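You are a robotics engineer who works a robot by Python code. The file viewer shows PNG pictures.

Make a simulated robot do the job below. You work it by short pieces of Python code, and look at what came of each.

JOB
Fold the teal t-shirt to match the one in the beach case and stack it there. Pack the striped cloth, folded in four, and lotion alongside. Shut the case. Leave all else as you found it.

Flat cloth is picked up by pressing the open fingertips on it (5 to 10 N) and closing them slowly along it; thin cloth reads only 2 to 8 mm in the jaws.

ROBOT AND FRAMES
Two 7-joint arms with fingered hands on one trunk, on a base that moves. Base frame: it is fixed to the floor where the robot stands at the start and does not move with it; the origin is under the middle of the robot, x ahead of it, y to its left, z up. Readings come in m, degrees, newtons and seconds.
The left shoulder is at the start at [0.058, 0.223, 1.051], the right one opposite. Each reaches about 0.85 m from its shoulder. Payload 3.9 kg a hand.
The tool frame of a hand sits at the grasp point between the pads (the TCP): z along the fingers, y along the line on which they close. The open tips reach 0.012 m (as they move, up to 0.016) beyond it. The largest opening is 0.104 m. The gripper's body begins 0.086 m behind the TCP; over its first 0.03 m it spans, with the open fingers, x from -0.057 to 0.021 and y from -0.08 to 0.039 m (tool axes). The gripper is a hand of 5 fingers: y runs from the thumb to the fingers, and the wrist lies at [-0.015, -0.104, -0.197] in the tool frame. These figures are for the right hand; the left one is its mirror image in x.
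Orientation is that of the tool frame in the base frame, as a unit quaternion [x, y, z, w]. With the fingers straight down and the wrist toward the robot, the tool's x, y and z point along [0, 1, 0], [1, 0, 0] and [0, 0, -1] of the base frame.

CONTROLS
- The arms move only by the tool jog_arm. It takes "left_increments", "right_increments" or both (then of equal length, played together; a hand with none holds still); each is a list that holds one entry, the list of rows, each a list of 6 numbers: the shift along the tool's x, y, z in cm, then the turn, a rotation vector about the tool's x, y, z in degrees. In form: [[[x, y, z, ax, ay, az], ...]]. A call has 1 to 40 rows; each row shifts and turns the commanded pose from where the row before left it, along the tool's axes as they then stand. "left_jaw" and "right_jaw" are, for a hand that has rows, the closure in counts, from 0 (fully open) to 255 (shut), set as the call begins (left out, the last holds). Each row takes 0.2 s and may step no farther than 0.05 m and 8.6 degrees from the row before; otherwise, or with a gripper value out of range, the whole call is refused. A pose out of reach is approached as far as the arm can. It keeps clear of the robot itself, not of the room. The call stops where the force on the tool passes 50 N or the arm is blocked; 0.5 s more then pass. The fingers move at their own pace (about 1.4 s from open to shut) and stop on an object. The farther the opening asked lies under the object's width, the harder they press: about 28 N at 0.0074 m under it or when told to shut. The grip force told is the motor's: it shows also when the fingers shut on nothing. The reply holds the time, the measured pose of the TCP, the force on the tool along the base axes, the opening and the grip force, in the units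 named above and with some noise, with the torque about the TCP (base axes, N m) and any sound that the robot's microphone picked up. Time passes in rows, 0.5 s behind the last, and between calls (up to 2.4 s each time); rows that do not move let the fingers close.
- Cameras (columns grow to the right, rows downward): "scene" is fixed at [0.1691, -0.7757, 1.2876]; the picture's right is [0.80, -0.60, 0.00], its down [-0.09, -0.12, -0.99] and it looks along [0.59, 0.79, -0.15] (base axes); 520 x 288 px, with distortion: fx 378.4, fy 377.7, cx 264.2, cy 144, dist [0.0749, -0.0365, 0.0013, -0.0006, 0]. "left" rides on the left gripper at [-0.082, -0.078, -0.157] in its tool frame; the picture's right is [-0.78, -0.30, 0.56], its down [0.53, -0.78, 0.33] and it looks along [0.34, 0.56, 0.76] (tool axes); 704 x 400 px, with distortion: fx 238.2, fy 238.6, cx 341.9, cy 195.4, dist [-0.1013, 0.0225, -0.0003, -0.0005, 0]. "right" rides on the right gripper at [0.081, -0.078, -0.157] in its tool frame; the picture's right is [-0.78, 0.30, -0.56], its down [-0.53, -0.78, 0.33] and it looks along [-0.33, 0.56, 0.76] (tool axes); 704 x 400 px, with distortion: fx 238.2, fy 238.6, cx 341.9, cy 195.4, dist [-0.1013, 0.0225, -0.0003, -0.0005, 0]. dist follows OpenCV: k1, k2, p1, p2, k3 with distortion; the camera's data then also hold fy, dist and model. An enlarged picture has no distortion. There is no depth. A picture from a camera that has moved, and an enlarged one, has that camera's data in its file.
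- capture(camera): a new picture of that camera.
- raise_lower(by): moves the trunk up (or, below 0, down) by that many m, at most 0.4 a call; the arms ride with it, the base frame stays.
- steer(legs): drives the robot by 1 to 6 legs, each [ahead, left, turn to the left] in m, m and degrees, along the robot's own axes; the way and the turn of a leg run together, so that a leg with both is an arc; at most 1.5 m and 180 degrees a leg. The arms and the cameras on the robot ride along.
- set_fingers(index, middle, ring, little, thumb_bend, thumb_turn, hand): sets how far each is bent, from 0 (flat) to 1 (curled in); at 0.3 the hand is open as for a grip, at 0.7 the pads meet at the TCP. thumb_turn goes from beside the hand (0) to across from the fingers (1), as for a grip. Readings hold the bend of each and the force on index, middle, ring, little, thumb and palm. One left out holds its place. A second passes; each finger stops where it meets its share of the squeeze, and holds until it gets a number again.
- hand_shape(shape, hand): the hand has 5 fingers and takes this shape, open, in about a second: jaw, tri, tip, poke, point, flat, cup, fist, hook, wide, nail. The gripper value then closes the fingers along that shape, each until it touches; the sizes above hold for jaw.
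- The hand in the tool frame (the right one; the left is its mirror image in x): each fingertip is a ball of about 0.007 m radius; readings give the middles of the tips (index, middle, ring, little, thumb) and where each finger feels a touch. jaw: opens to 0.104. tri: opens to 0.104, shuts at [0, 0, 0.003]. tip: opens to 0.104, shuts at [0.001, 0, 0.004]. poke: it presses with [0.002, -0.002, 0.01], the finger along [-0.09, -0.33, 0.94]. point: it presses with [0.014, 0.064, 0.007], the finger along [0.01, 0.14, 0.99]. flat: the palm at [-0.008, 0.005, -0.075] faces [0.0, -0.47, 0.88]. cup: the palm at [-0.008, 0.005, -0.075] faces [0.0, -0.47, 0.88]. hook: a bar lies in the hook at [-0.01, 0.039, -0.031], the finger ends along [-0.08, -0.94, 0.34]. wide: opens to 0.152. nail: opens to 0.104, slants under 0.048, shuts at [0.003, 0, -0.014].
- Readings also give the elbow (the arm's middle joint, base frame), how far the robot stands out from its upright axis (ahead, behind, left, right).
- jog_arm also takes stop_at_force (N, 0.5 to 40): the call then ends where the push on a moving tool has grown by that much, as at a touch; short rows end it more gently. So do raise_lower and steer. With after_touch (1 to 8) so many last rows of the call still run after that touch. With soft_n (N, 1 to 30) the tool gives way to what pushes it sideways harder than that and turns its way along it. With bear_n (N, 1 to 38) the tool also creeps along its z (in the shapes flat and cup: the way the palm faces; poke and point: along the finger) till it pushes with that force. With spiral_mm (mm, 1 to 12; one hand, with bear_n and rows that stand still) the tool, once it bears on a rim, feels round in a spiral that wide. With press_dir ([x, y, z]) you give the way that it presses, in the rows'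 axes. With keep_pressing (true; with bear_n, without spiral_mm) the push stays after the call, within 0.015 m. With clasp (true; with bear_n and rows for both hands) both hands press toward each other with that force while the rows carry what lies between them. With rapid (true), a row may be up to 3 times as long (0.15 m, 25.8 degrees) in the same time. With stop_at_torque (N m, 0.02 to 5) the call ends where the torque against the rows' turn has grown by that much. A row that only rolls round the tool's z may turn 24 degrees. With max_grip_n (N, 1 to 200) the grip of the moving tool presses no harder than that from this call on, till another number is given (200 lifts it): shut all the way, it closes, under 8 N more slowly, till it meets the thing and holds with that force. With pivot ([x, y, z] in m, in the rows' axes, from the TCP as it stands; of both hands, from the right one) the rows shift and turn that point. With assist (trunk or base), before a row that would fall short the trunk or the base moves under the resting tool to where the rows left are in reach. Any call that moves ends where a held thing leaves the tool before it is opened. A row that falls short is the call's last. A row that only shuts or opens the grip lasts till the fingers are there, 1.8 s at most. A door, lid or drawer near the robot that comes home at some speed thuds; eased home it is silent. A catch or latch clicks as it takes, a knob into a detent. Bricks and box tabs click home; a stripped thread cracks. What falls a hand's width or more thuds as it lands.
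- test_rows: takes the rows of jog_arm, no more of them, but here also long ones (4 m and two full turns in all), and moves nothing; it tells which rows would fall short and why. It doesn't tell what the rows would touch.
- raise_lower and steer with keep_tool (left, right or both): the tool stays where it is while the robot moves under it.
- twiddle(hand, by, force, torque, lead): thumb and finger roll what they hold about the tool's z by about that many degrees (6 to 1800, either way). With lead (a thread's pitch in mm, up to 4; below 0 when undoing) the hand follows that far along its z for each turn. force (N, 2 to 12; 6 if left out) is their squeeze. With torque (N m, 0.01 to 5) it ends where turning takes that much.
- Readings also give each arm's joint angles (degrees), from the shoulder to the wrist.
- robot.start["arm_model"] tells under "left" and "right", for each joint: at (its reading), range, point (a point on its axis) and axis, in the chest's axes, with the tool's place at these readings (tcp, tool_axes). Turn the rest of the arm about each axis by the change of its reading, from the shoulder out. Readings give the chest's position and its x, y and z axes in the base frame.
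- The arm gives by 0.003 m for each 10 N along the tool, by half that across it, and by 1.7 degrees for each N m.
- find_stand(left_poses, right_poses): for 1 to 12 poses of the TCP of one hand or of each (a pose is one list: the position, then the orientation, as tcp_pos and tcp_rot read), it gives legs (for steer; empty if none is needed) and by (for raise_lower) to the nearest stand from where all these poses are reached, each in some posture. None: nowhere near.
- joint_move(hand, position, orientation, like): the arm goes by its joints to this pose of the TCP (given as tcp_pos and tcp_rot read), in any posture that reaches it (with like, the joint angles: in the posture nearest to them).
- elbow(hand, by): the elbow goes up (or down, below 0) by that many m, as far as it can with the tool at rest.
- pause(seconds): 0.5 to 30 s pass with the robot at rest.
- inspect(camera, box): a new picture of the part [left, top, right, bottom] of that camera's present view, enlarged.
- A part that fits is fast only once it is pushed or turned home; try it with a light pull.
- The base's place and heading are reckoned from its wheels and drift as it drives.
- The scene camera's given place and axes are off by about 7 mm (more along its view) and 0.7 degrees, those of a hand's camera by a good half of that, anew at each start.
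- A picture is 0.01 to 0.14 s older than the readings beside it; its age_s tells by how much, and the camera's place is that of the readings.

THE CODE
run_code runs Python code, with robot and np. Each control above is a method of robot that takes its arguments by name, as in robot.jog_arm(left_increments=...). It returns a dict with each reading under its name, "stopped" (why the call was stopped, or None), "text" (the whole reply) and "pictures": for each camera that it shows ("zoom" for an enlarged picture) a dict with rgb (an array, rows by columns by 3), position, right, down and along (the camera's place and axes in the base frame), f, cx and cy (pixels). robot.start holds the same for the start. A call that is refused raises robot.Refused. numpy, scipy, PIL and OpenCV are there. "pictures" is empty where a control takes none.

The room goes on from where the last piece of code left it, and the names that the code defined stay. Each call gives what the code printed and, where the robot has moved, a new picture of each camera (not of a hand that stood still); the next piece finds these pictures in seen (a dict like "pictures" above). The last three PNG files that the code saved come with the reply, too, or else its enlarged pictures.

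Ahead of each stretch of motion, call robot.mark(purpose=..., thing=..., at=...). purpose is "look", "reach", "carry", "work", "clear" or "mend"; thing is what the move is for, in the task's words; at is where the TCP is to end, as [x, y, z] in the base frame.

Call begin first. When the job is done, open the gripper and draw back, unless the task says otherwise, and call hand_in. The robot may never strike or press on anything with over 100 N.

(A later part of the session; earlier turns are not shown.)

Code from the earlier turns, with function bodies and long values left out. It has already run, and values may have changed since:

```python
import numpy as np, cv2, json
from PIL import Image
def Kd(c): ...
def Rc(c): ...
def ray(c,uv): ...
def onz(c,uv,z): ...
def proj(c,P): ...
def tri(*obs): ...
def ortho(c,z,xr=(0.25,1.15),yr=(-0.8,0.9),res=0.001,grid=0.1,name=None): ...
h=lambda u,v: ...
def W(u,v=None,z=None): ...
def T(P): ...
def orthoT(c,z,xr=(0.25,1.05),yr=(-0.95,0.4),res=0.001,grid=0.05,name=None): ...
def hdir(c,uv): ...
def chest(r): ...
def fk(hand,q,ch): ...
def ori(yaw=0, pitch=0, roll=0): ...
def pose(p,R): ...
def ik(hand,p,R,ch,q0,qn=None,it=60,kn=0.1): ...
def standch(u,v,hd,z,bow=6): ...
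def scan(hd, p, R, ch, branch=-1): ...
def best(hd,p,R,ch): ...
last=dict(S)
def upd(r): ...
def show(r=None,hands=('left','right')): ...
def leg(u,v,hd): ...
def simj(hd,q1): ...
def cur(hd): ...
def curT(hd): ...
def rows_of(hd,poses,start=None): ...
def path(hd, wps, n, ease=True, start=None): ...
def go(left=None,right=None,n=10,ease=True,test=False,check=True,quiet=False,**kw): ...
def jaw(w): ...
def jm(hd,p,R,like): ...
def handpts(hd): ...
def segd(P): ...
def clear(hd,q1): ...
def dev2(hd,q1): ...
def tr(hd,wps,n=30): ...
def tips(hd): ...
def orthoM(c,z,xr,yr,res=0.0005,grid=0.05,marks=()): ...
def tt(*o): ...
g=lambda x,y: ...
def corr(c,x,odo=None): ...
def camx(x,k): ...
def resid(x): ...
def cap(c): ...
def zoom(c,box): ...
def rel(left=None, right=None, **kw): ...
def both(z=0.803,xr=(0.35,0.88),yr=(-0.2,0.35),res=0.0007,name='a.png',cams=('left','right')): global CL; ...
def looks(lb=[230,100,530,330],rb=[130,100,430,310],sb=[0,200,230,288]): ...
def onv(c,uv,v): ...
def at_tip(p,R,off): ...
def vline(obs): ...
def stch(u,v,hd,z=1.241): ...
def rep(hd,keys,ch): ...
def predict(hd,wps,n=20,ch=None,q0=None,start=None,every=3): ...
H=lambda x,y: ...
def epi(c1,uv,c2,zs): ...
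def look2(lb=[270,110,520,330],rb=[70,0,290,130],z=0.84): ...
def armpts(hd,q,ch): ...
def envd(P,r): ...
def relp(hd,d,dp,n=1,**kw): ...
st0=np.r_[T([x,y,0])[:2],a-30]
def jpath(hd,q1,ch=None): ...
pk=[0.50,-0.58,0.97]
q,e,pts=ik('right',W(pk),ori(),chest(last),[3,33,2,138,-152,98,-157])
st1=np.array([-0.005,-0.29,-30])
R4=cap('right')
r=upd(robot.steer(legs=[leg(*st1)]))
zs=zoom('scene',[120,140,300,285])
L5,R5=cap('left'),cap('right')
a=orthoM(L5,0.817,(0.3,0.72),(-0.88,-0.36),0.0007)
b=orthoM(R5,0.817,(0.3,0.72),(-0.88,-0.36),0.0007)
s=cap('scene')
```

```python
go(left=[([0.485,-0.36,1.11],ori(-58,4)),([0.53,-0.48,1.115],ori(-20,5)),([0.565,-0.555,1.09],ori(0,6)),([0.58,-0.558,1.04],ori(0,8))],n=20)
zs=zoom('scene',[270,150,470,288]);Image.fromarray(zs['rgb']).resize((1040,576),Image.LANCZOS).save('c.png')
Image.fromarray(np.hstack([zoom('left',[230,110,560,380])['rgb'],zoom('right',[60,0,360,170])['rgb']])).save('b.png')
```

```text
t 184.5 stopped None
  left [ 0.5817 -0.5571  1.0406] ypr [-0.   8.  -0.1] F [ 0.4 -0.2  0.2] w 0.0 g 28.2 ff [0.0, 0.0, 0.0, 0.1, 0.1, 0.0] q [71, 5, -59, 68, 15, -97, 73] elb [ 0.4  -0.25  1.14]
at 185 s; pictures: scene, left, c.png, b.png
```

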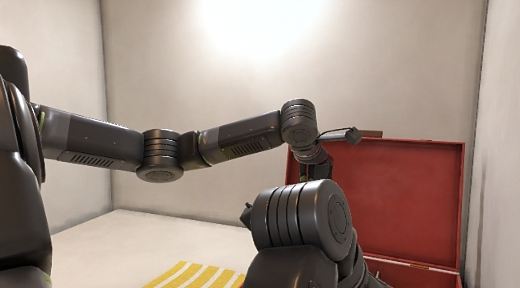

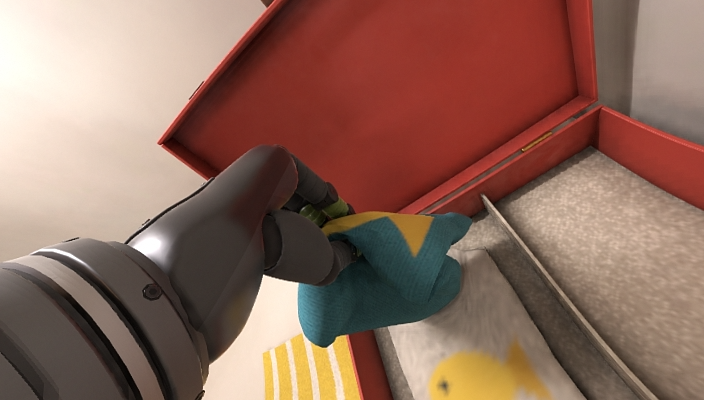

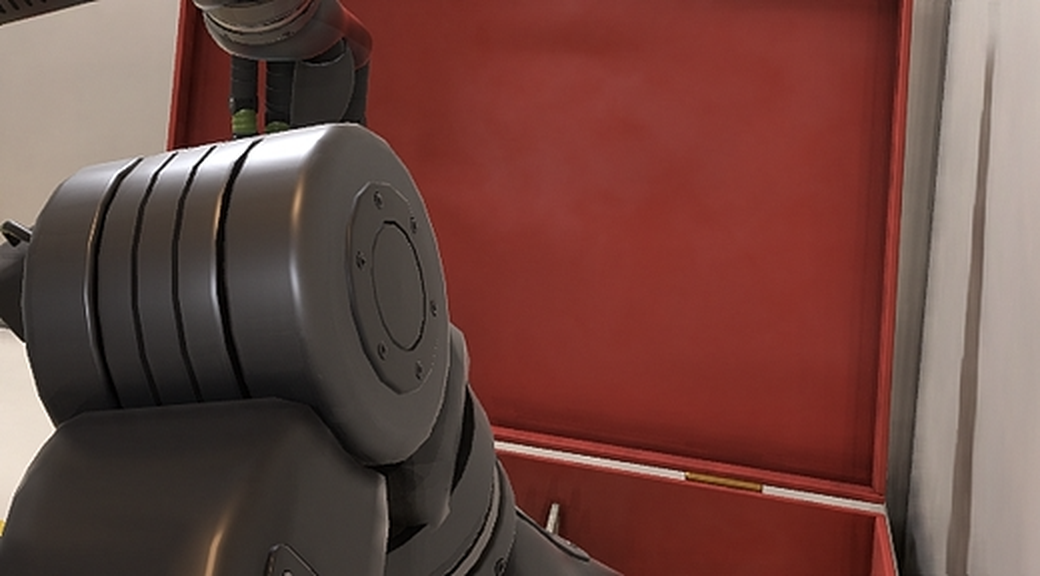

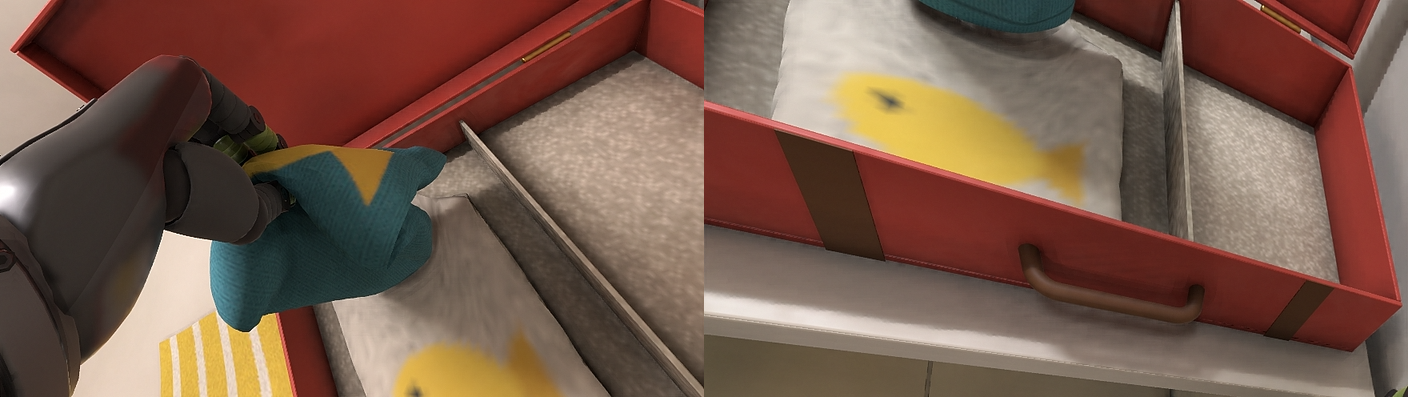

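```python
zl=zoom('left',[350,190,500,340]);zr=zoom('right',[120,0,260,70])
Image.fromarray(np.hstack([zl['rgb'],zr['rgb']])).save('b.png')
ims=[]
for z in(0.84,0.86):
    ims.append(np.hstack([orthoM(cap('left'),z,(0.48,0.68),(-0.68,-0.43),0.0005),orthoM(cap('right'),z,(0.48,0.68),(-0.68,-0.43),0.0005)]))
Image.fromarray(np.vstack(ims)).save('a.png')
print(T(zl['position']),T(zr['position']))
```

```text
[ 0.4843 -0.6303  1.1803] [ 0.1375 -0.5989  1.1305]
at 188 s; pictures: b.png, a.png
```

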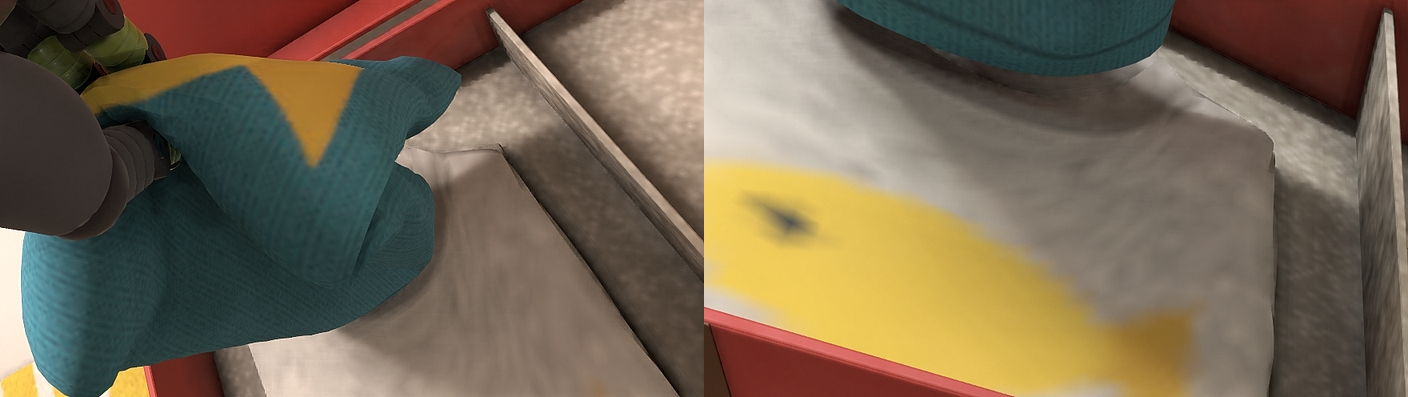

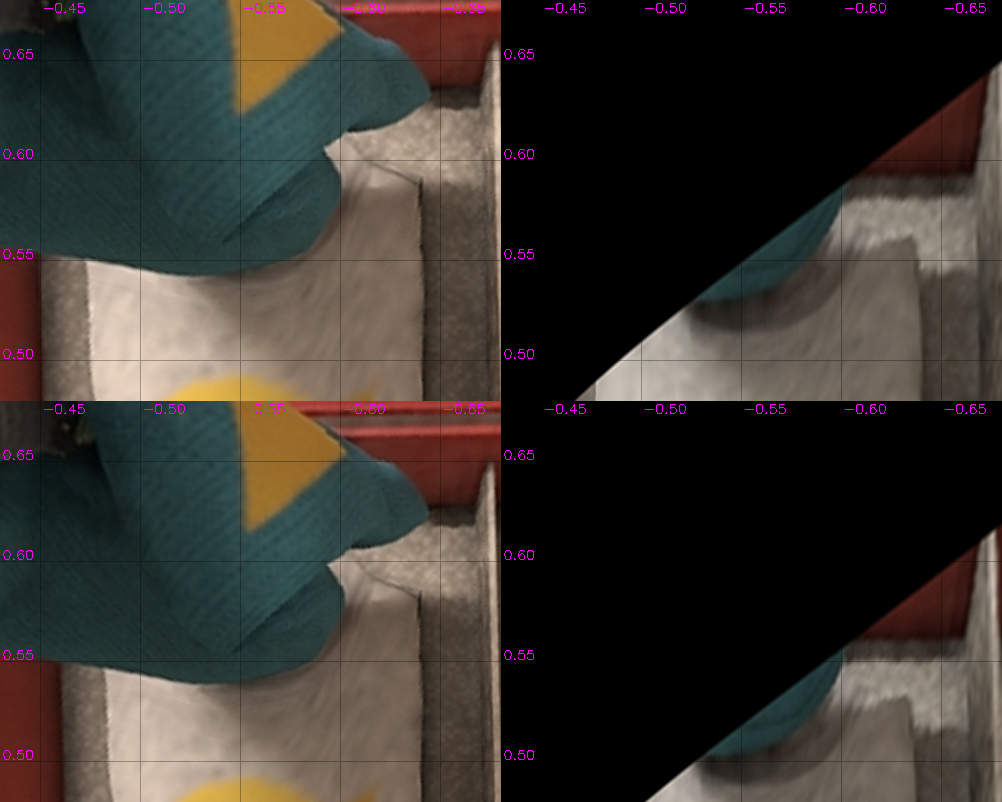

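```python
go(left=[([0.626,-0.56,1.04],ori(0,12))],n=4)
Image.fromarray(np.hstack([zoom('left',[280,150,530,350])['rgb'],zoom('right',[120,0,280,80])['rgb']])).save('c.png')
go(left=[([0.615,-0.56,1.022],ori(0,13)),([0.58,-0.56,1.003],ori(0,14)),([0.54,-0.56,0.978],ori(0,15)),([0.50,-0.56,0.945],ori(0,15))],n=10)
Image.fromarray(np.hstack([zoom('left',[250,110,560,370])['rgb'],zoom('right',[60,0,300,120])['rgb']])).save('b.png')
```

```text
t 190.9 stopped None
  left [ 0.6237 -0.5588  1.0381] ypr [-0.4 11.9  0.3] F [-0.3  0.3  0. ] w 0.0 g 27.7 ff [0.0, 0.0, 0.0, 0.0, 0.0, 0.1] q [72, 4, -60, 59, 12, -89, 71] elb [ 0.4  -0.26  1.15]
t 194.3 stopped None
  left [ 0.5005 -0.5589  0.9456] ypr [ 0.2 15.2  0.1] F [ 0.3 -0.7 -0.3] w 0.0 g 28.1 ff [0.0, 0.0, 0.0, 0.0, 0.0, 0.0] q [59, 4, -70, 79, 3, -101, 88] elb [ 0.37 -0.24  1.08]
at 194 s; pictures: scene, left, c.png, b.png
```

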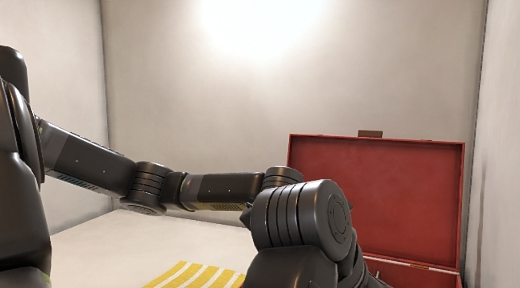

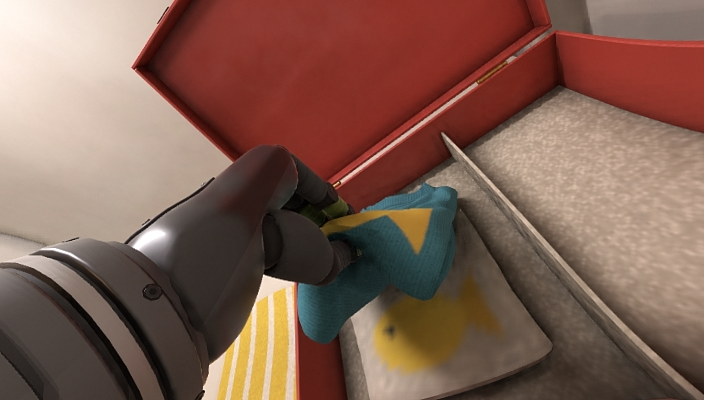

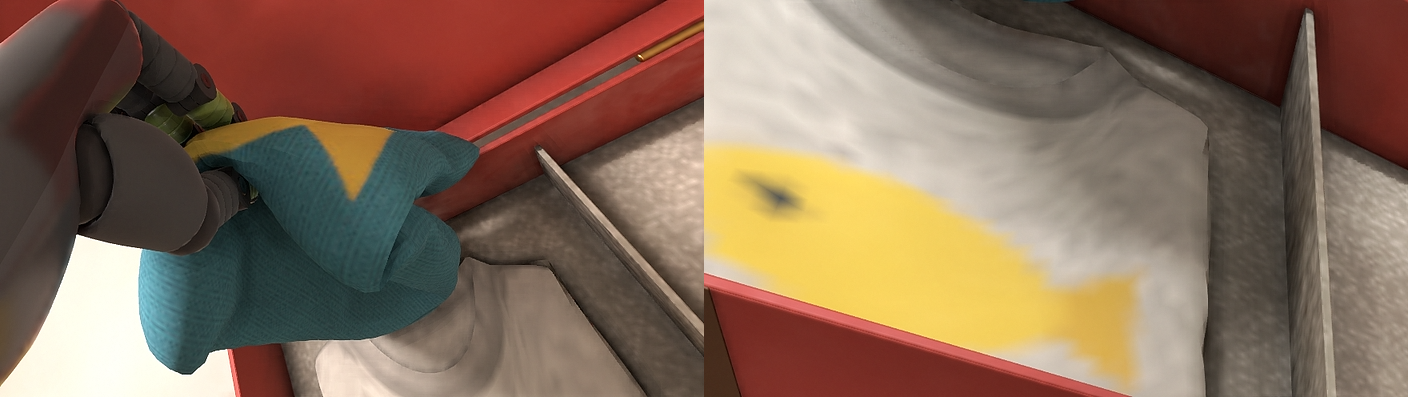

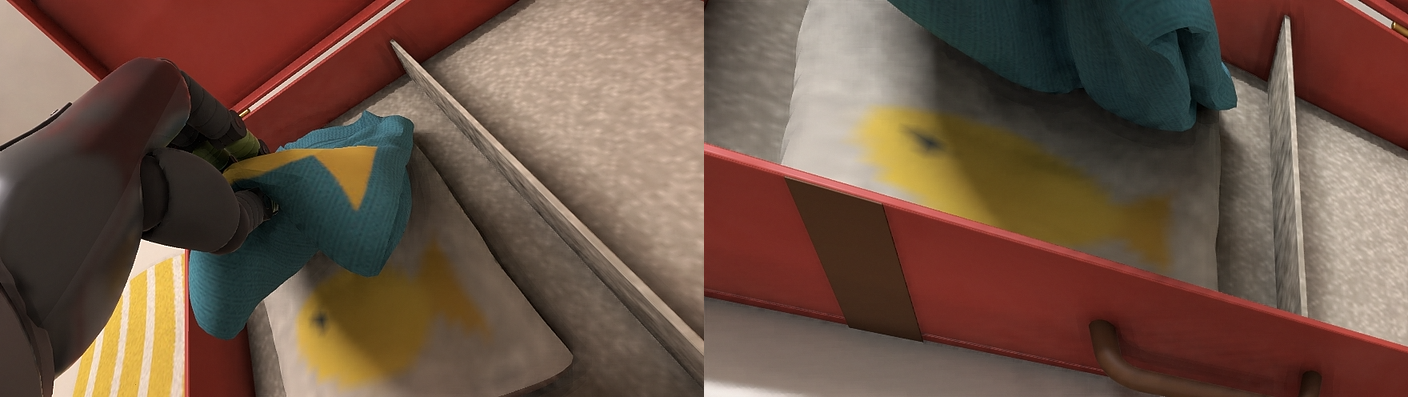

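```python
go(left=[([0.473,-0.559,0.908],ori(0,11)),([0.458,-0.559,0.872],ori(0,6)),([0.454,-0.559,0.848],ori(0,3))],n=9)
Image.fromarray(np.hstack([zoom('left',[250,90,560,380])['rgb'],zoom('right',[30,0,300,140])['rgb']])).save('b.png')
both(z=0.835,xr=(0.33,0.7),yr=(-0.72,-0.39),res=0.0005)
```

```text
t 198.7 stopped None
  left [ 0.4529 -0.5621  0.8508] ypr [ 0.1  2.9 -0.2] F [-0.3 -0.2  3.8] w 0.0 g 28.1 ff [0.1, 0.0, 0.1, 0.1, 0.1, 0.0] q [51, 2, -69, 73, 7, -94, 90] elb [ 0.34 -0.24  1.04]
at 199 s; pictures: scene, left, b.png, a.png
```

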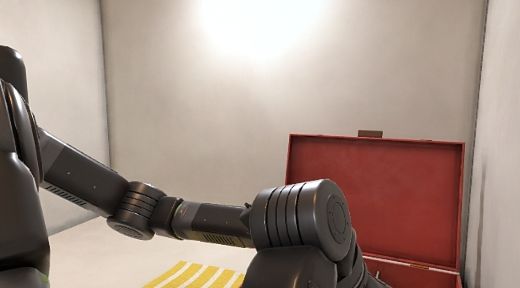

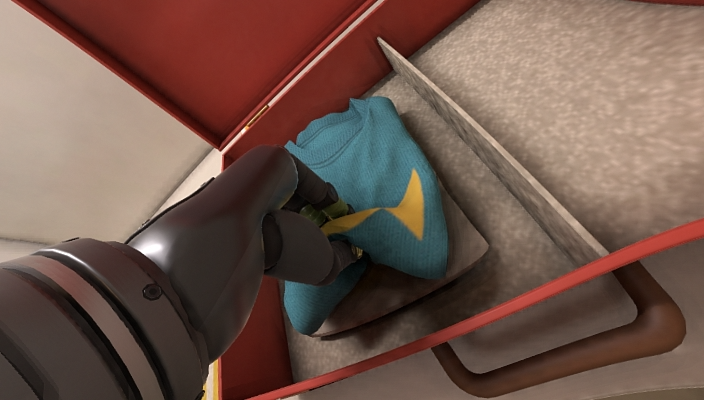

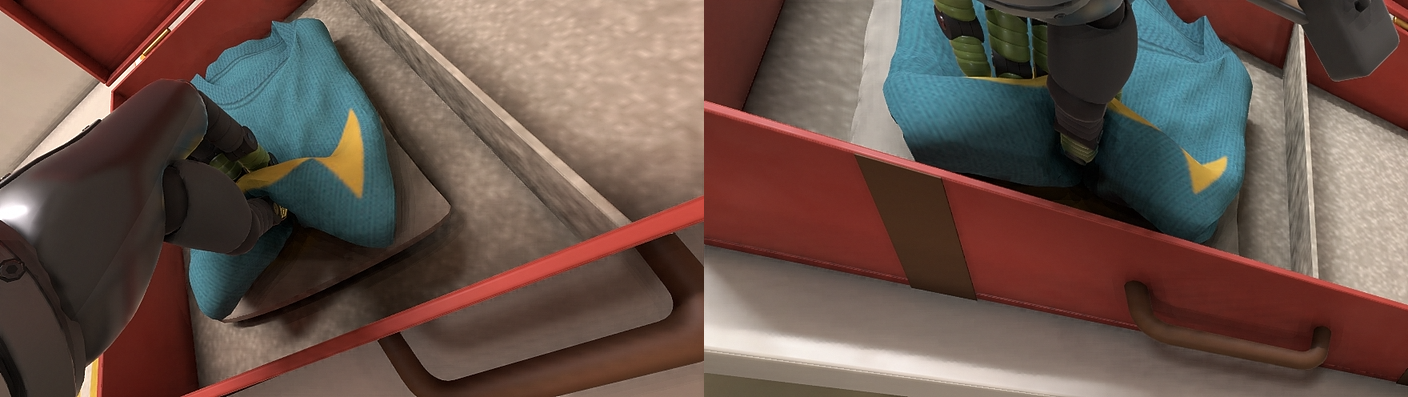

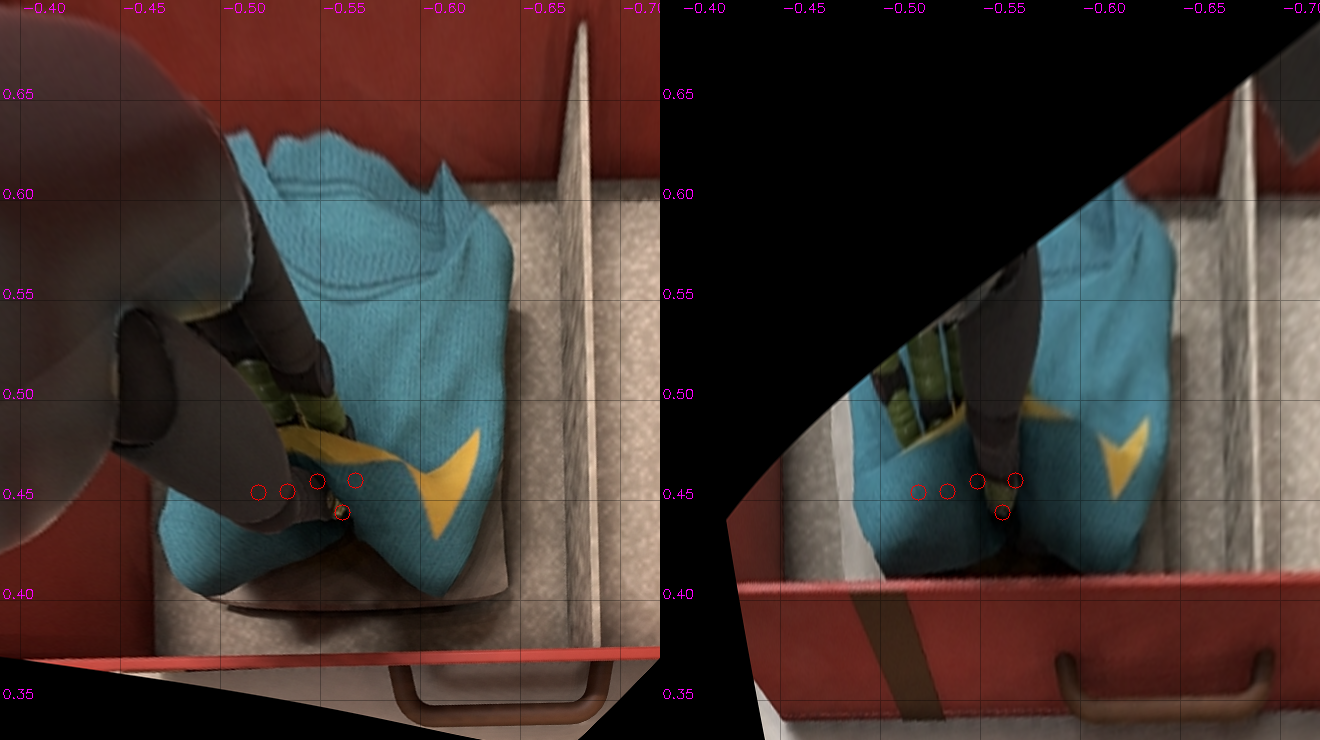

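```python
print(T(last['left_torque']),T(last['left_force']),last['left_fingertips'])
Image.fromarray(zoom('right',[70,10,230,110])['rgb']).resize((1408,794),Image.LANCZOS).save('c.png')
```

```text
[ 0.0506 -0.0523 -0.03  ] [-0.3232 -0.1598  3.8   ] [[-0.0053, 0.0069, 0.0054], [0.0138, 0.0062, 0.0048], [0.0286, 0.0017, 0.0005], [0.0431, 0.0015, -0.0117], [0.0013, -0.0089, 0.002]]
at 201 s; pictures: c.png
```

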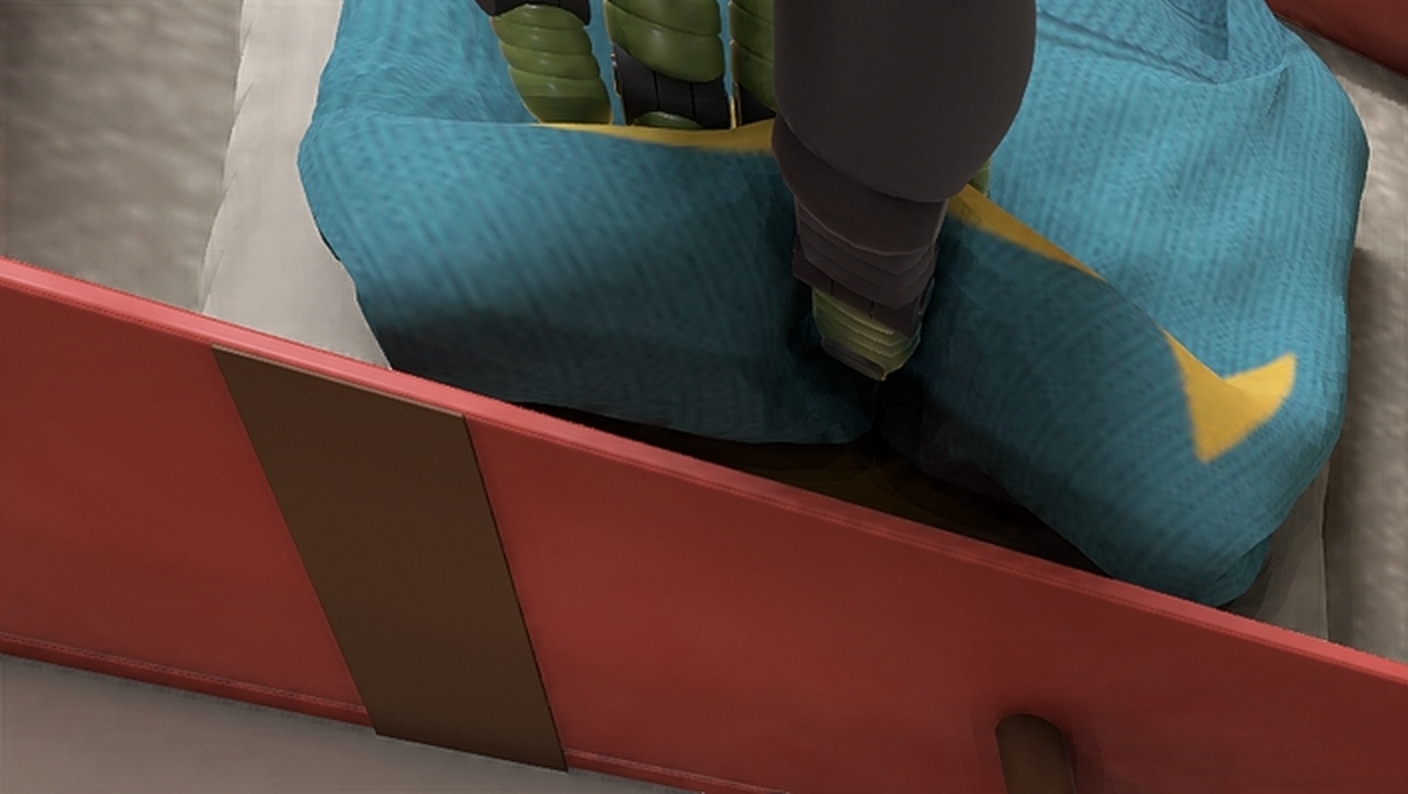

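```python
robot.mark(purpose='clear',thing='folded teal t-shirt',at=list(W(0.47,-0.53,0.98)))
go(left=[([0.44,-0.561,0.862],ori(0,3))],n=4,left_jaw=jaw(0.048))
go(left=[([0.442,-0.56,0.90],ori(0,2)),([0.47,-0.52,0.98],ori(-10,0))],n=7)
Image.fromarray(zoom('left',[280,90,580,330])['rgb']).resize((1408,794),Image.LANCZOS).save('b.png')
Image.fromarray(zoom('right',[50,0,280,120])['rgb']).resize((1408,794),Image.LANCZOS).save('c.png')
both(z=0.84,xr=(0.33,0.7),yr=(-0.72,-0.39),res=0.0005)
```

```text
t 202.7 stopped None
  left [ 0.4398 -0.5604  0.8594] ypr [ 0.1  2.8 -0.1] F [-0.5 -0.3 -0.3] w 0.0494 g 0.1 ff [0.1, 0.1, 0.0, 0.0, 0.1, 0.0] q [50, 2, -69, 77, 7, -98, 91] elb [ 0.34 -0.24  1.04]
t 204.7 stopped None
  left [ 0.4705 -0.519   0.9814] ypr [-10.2   0.    0.2] F [ 0.3 -1.2 -1.8] w 0.0493 g 0.0 ff [0.1, 0.0, 0.0, 0.0, 0.1, 0.0] q [61, 14, -64, 94, 23, -104, 78] elb [ 0.4  -0.2   1.09]
at 207 s; pictures: scene, left, b.png, c.png, a.png
```

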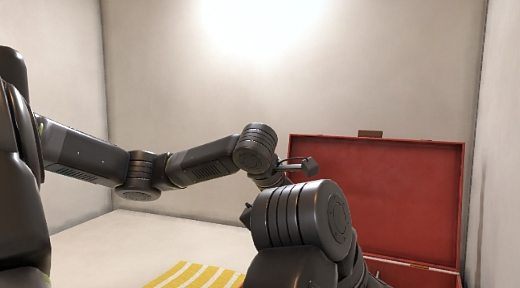

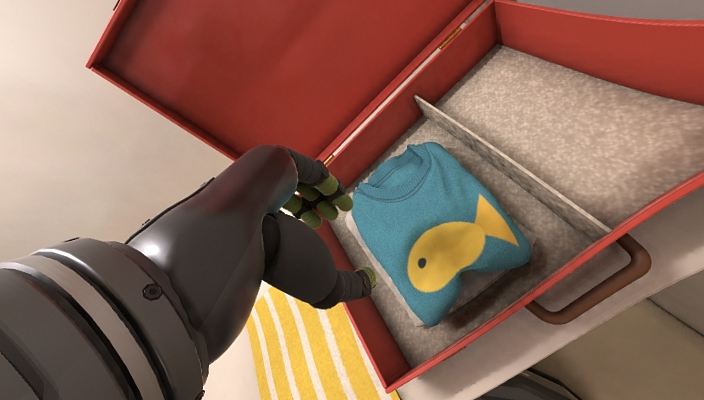

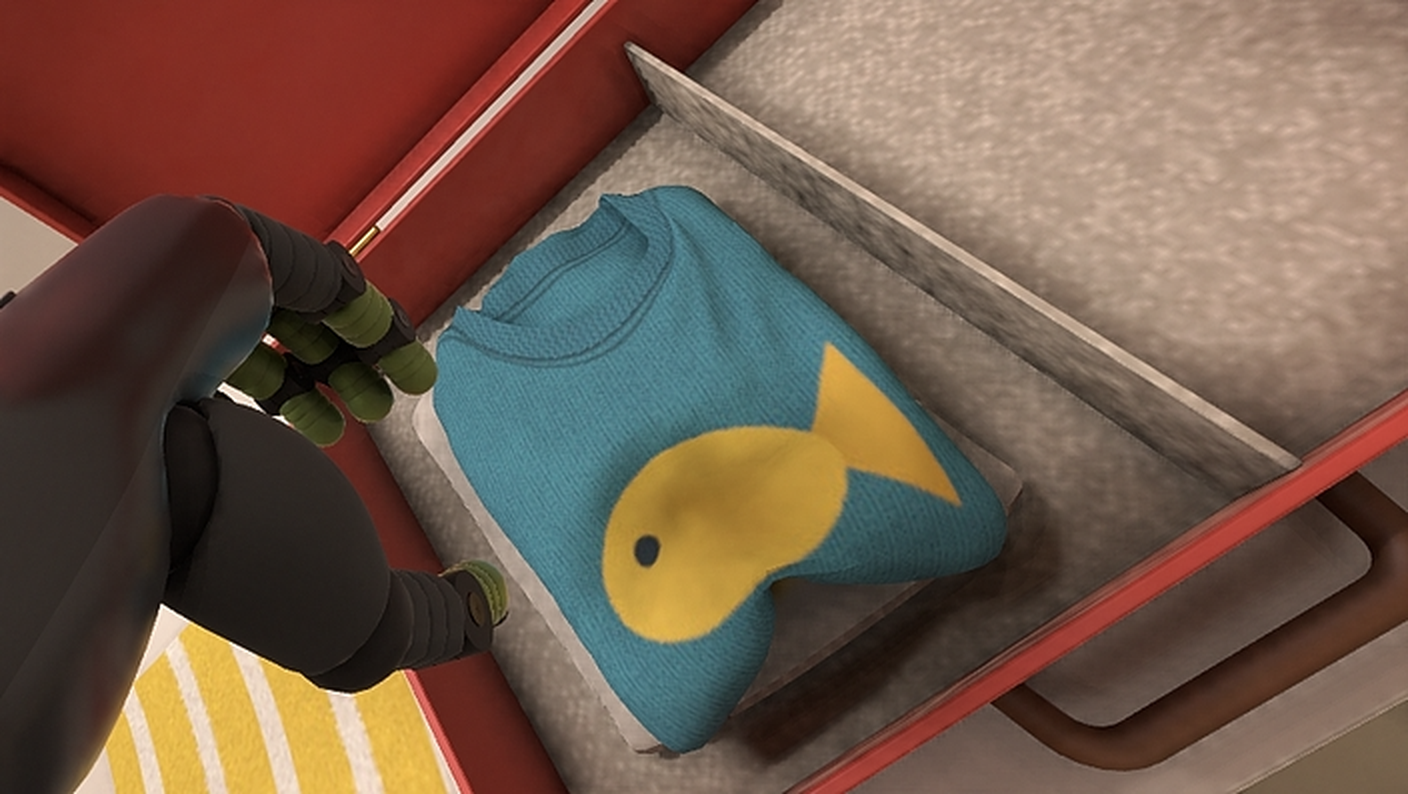

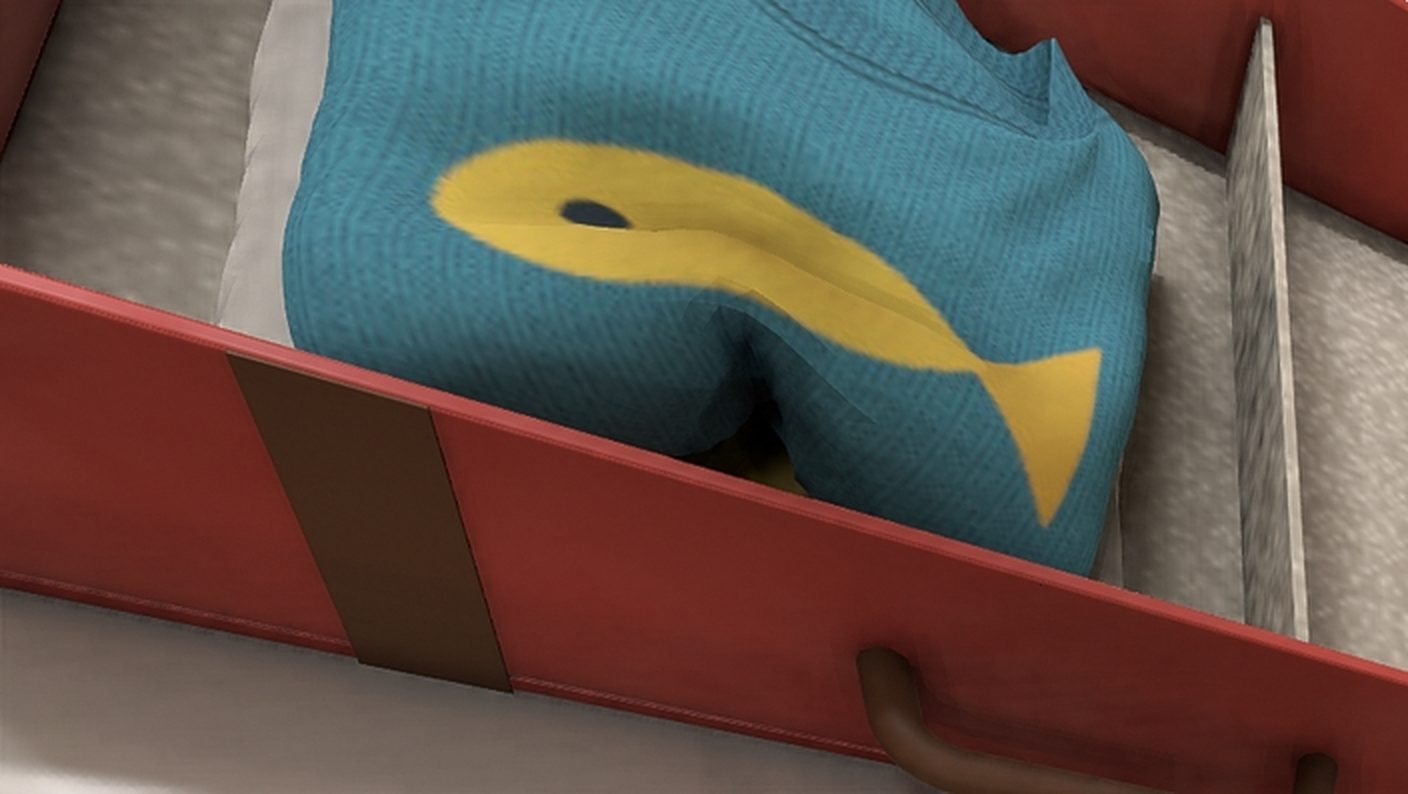

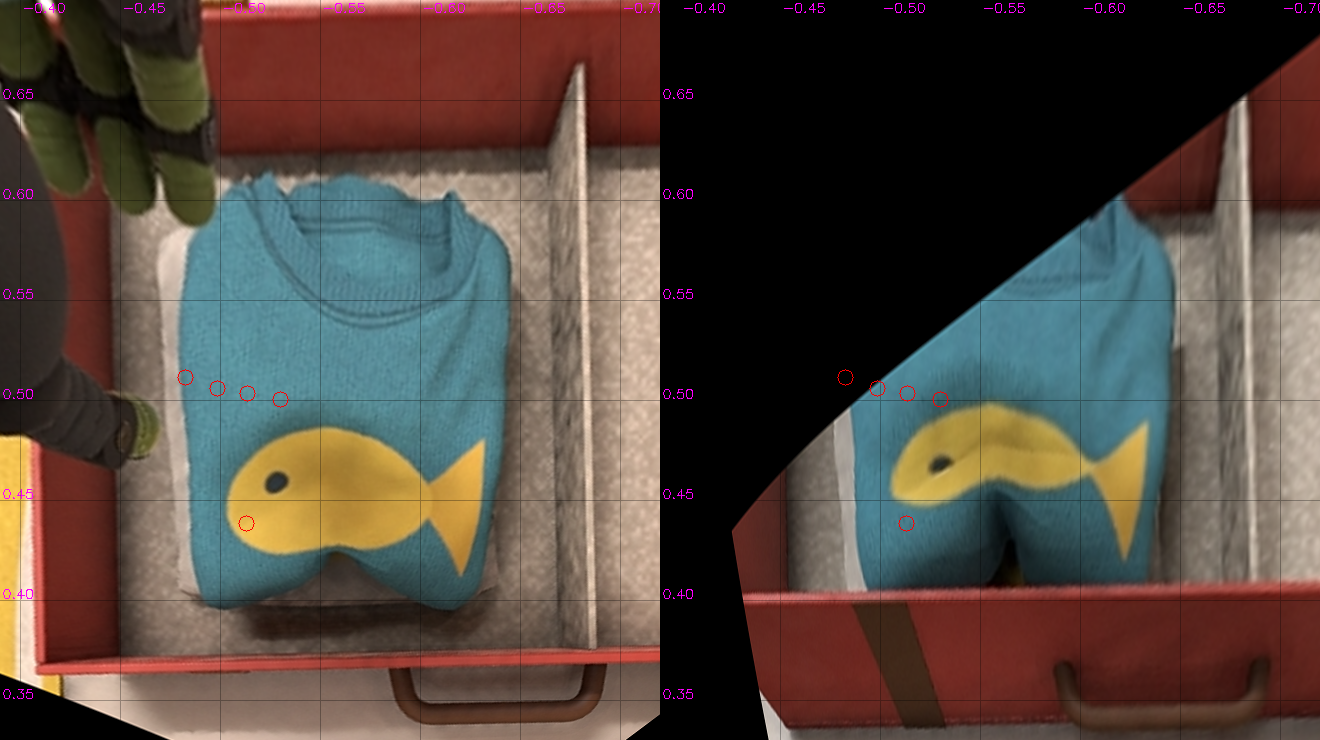

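```python
robot.mark(purpose='work',thing='folded teal t-shirt, smooth the fold edge',at=list(W(0.418,-0.565,0.857)))
Rs=ori(-5,-8)
go(left=[([0.48,-0.56,0.90],Rs),([0.476,-0.565,0.863],Rs)],n=7,left_jaw=jaw(0.006))
go(left=[([0.445,-0.565,0.859],Rs),([0.418,-0.565,0.855],Rs)],n=7,stop_at_force=6)
Image.fromarray(np.hstack([zoom('left',[250,90,560,380])['rgb'],zoom('right',[30,0,300,140])['rgb']])).save('b.png')
```

```text
t 208.8 stopped None
  left [ 0.476  -0.5663  0.8624] ypr [-5.1 -7.8 -0.2] F [-0.1  0.6  0.1] w 0.0073 g 0.0 ff [0.1, 0.0, 0.1, 0.1, 0.1, 0.0] q [56, 4, -66, 68, 22, -89, 80] elb [ 0.36 -0.24  1.07]
t 211.8 stopped None
  left [ 0.418  -0.5641  0.8556] ypr [-4.9 -7.9  0.2] F [1.1 1.  1.2] w 0.0059 g 0.1 ff [0.1, 0.1, 0.1, 0.1, 0.0, 0.0] q [52, 3, -67, 76, 18, -95, 85] elb [ 0.35 -0.24  1.04]
at 212 s; pictures: scene, left, b.png
```

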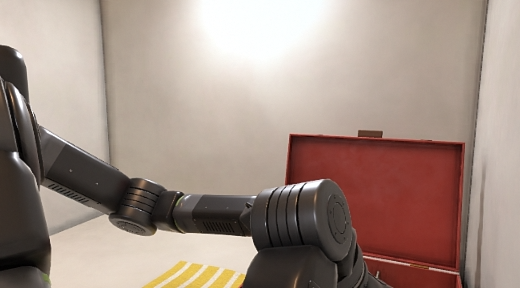

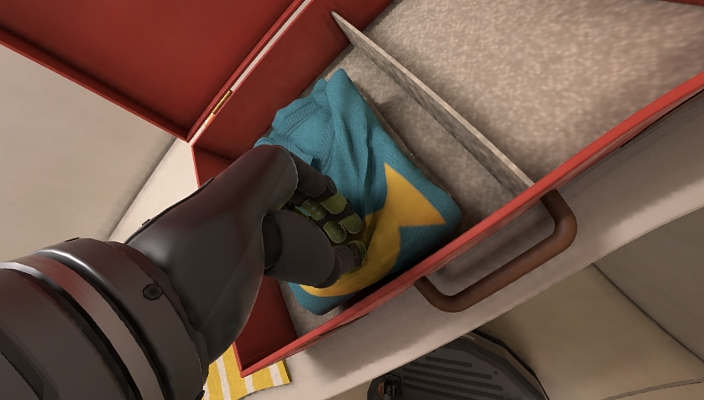

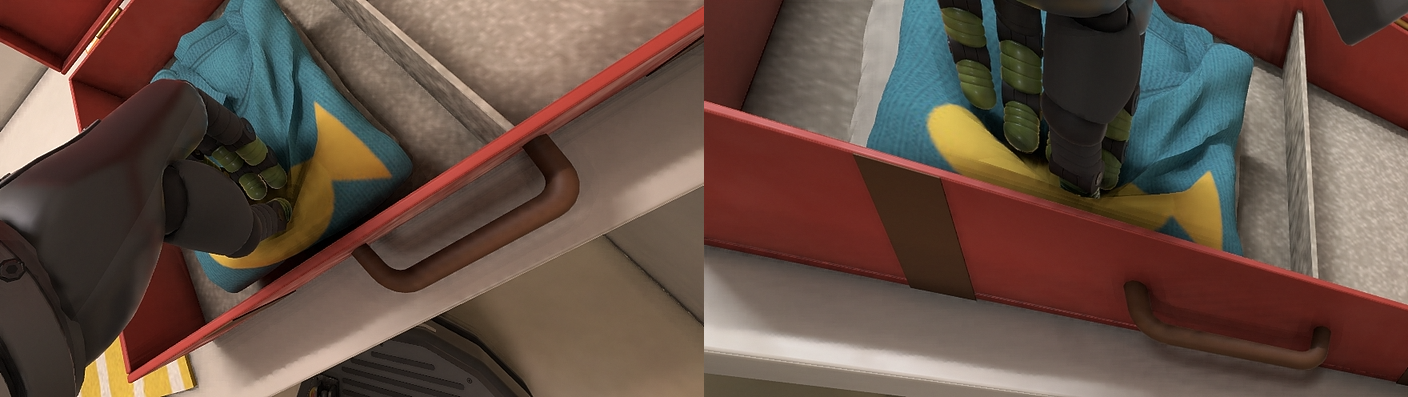

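```python
robot.mark(purpose='clear',thing='folded teal t-shirt',at=list(W(0.47,-0.52,0.98)))
go(left=[([0.432,-0.565,0.858],Rs),([0.438,-0.563,0.89],Rs),([0.47,-0.52,0.98],ori(-10,0))],n=9)
Image.fromarray(zoom('left',[280,90,580,330])['rgb']).resize((1408,794),Image.LANCZOS).save('b.png')
Image.fromarray(zoom('right',[50,0,280,120])['rgb']).resize((1408,794),Image.LANCZOS).save('c.png')
both(z=0.84,xr=(0.33,0.7),yr=(-0.72,-0.39),res=0.0005)
```

```text
t 214.4 stopped None
  left [ 0.4712 -0.52    0.9798] ypr [-9.9 -0.1  0.1] F [-0.3 -0.1  0.5] w 0.0065 g 0.1 ff [0.0, 0.1, 0.0, 0.1, 0.0, 0.0] q [60, 14, -62, 94, 22, -104, 77] elb [ 0.4  -0.2   1.09]
at 216 s; pictures: scene, left, b.png, c.png, a.png
```

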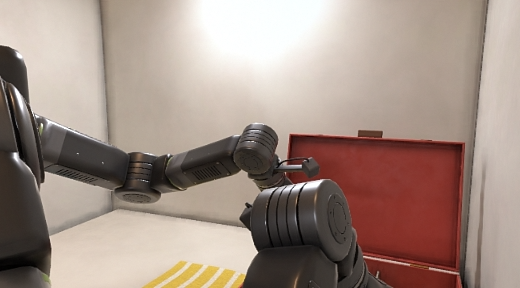

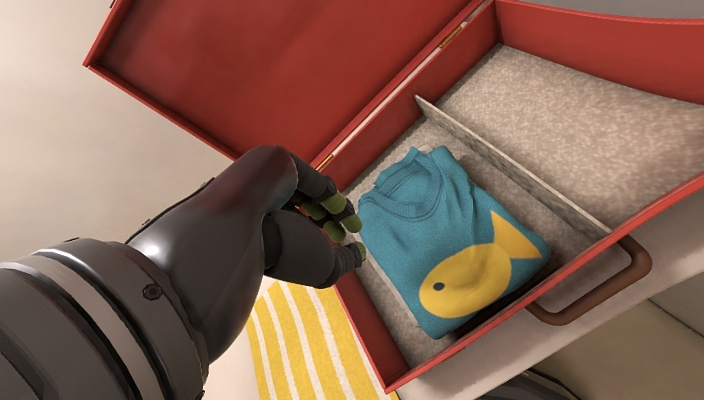

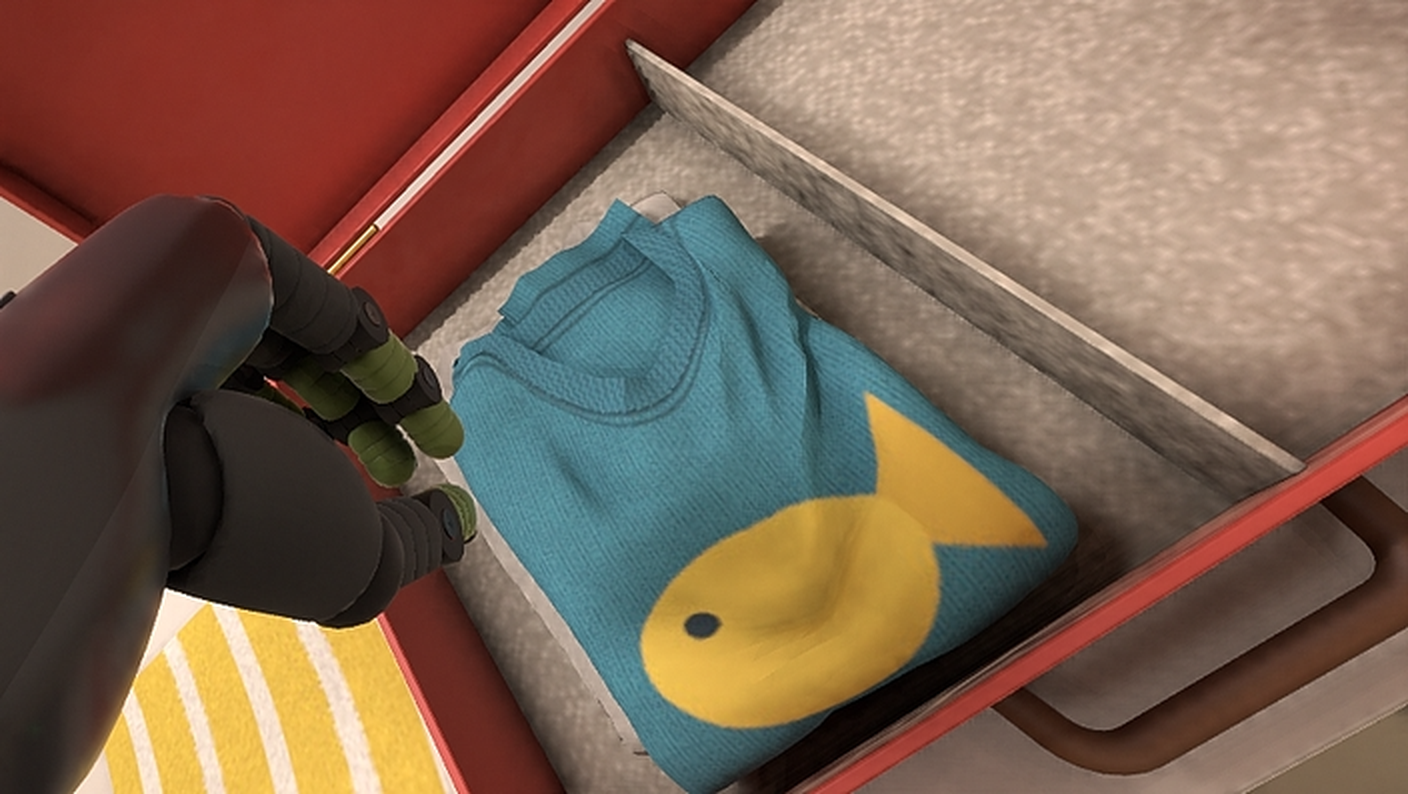

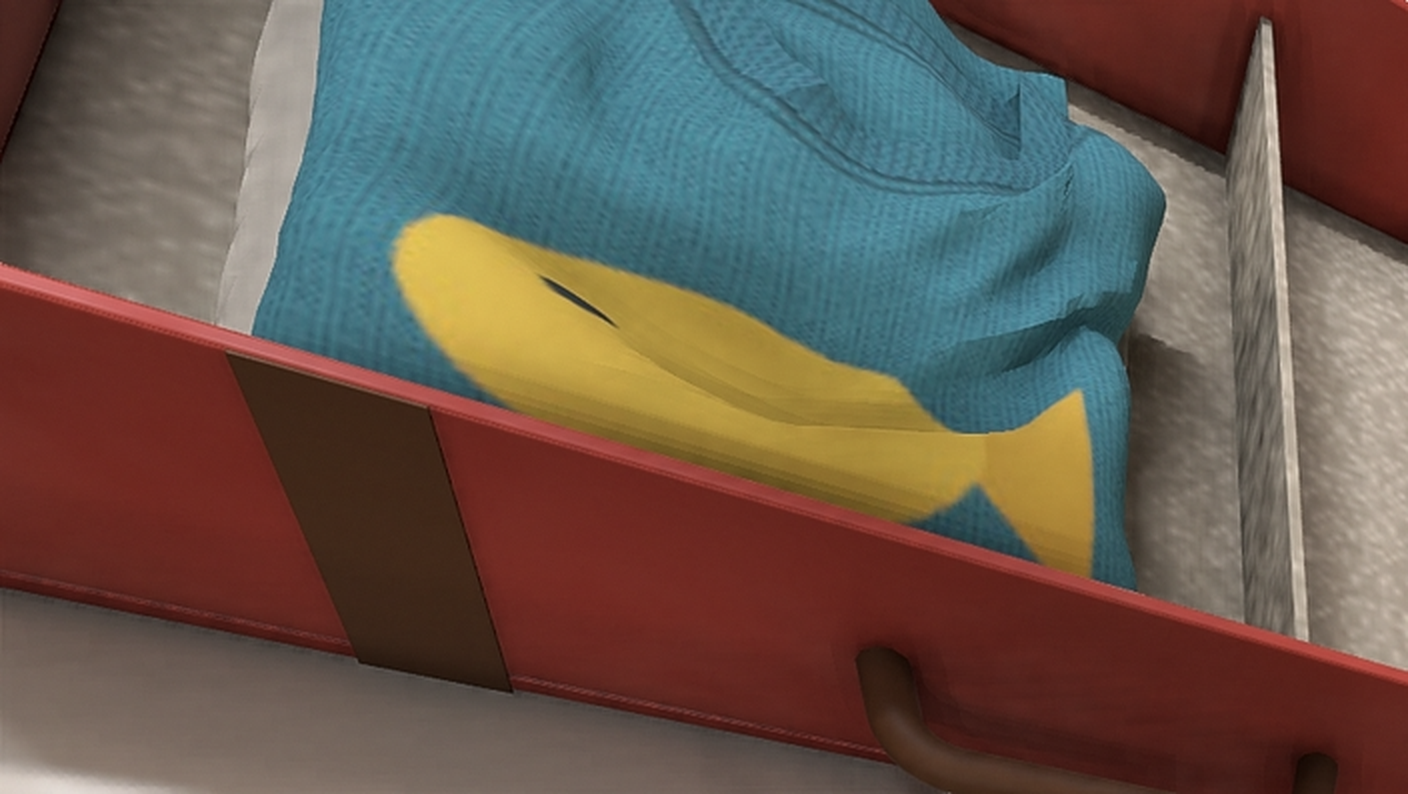

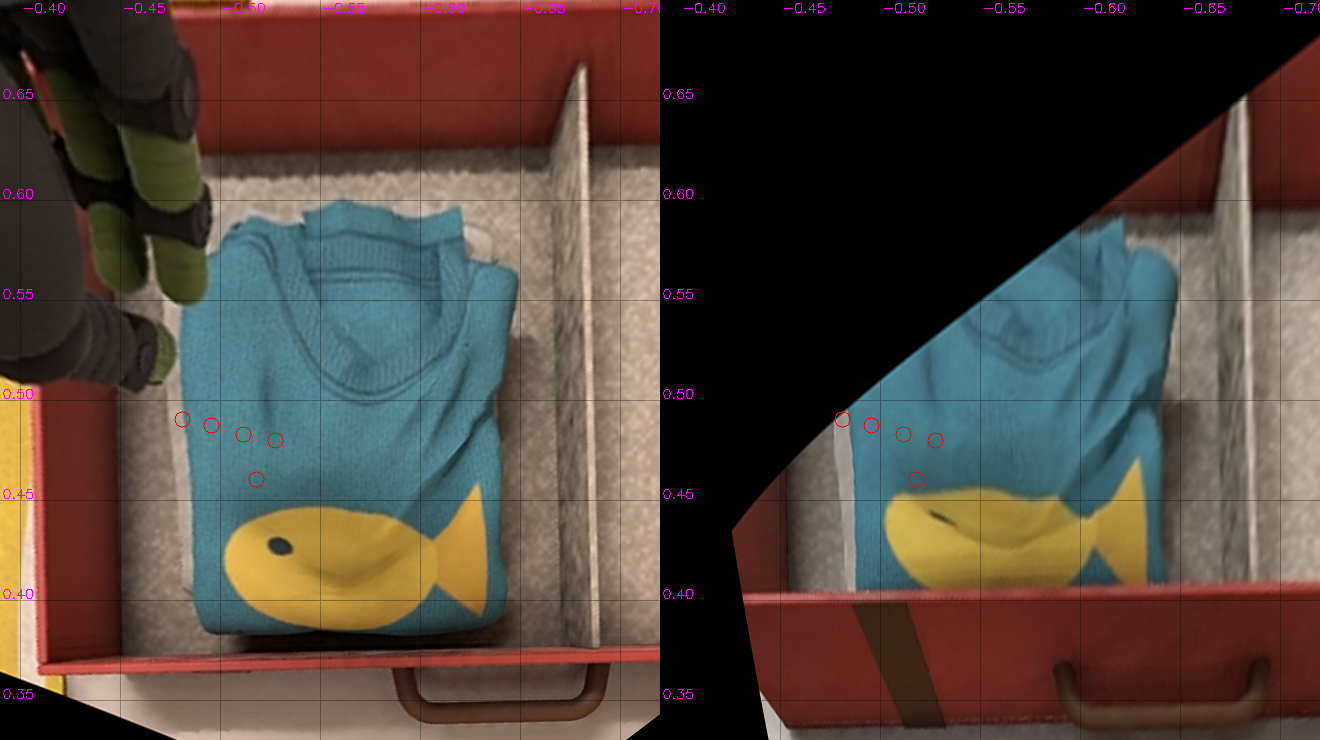

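```python
robot.mark(purpose='mend',thing='folded teal t-shirt, slide the chest back',at=list(W(0.495,-0.562,0.853)))
Rb=ori(-90,0)
wp=[([0.47,-0.55,0.93],ori(-60,0)),([0.468,-0.562,0.88],Rb),([0.468,-0.562,0.853],Rb)]
predict('left',wp,12,every=4)
go(left=wp,n=14,left_jaw=jaw(0.075))
go(left=[([0.494,-0.562,0.853],Rb)],n=5)
Image.fromarray(np.hstack([zoom('left',[250,110,540,380])['rgb'],zoom('right',[30,0,300,140])['rgb']])).save('b.png')
both(z=0.84,xr=(0.33,0.7),yr=(-0.72,-0.39),res=0.0005)
```

```text
[ 0.47 -0.54  0.96] [59, 19, -64, 94, 31, -83, 54] elb [ 0.41 -0.17  1.09] err 0.0
   [ 0.47 -0.55  0.92] [59, 22, -67, 86, 47, -63, 22] elb [ 0.41 -0.15  1.09] err 0.0
   [ 0.47 -0.56  0.85] [57, 18, -69, 70, 68, -51, -17] elb [ 0.4  -0.17  1.08] err 0.0
t 219.6 stopped None
  left [ 0.4663 -0.5627  0.8527] ypr [-89.6  -0.1   0. ] F [0.2 0.3 0.2] w 0.0766 g 0.0 ff [0.1, 0.0, 0.1, 0.1, 0.0, 0.0] q [57, 19, -69, 71, 67, -52, -16] elb [ 0.4  -0.17  1.07]
t 221.0 stopped None
  left [ 0.4943 -0.5629  0.8525] ypr [-90.    0.1  -0.5] F [0.6 0.2 0.5] w 0.0725 g 0.0 ff [0.1, 0.0, 0.0, 0.0, 0.1, 0.1] q [58, 17, -67, 63, 72, -52, -24] elb [ 0.4  -0.18  1.08]
at 222 s; pictures: scene, left, b.png, a.png
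```

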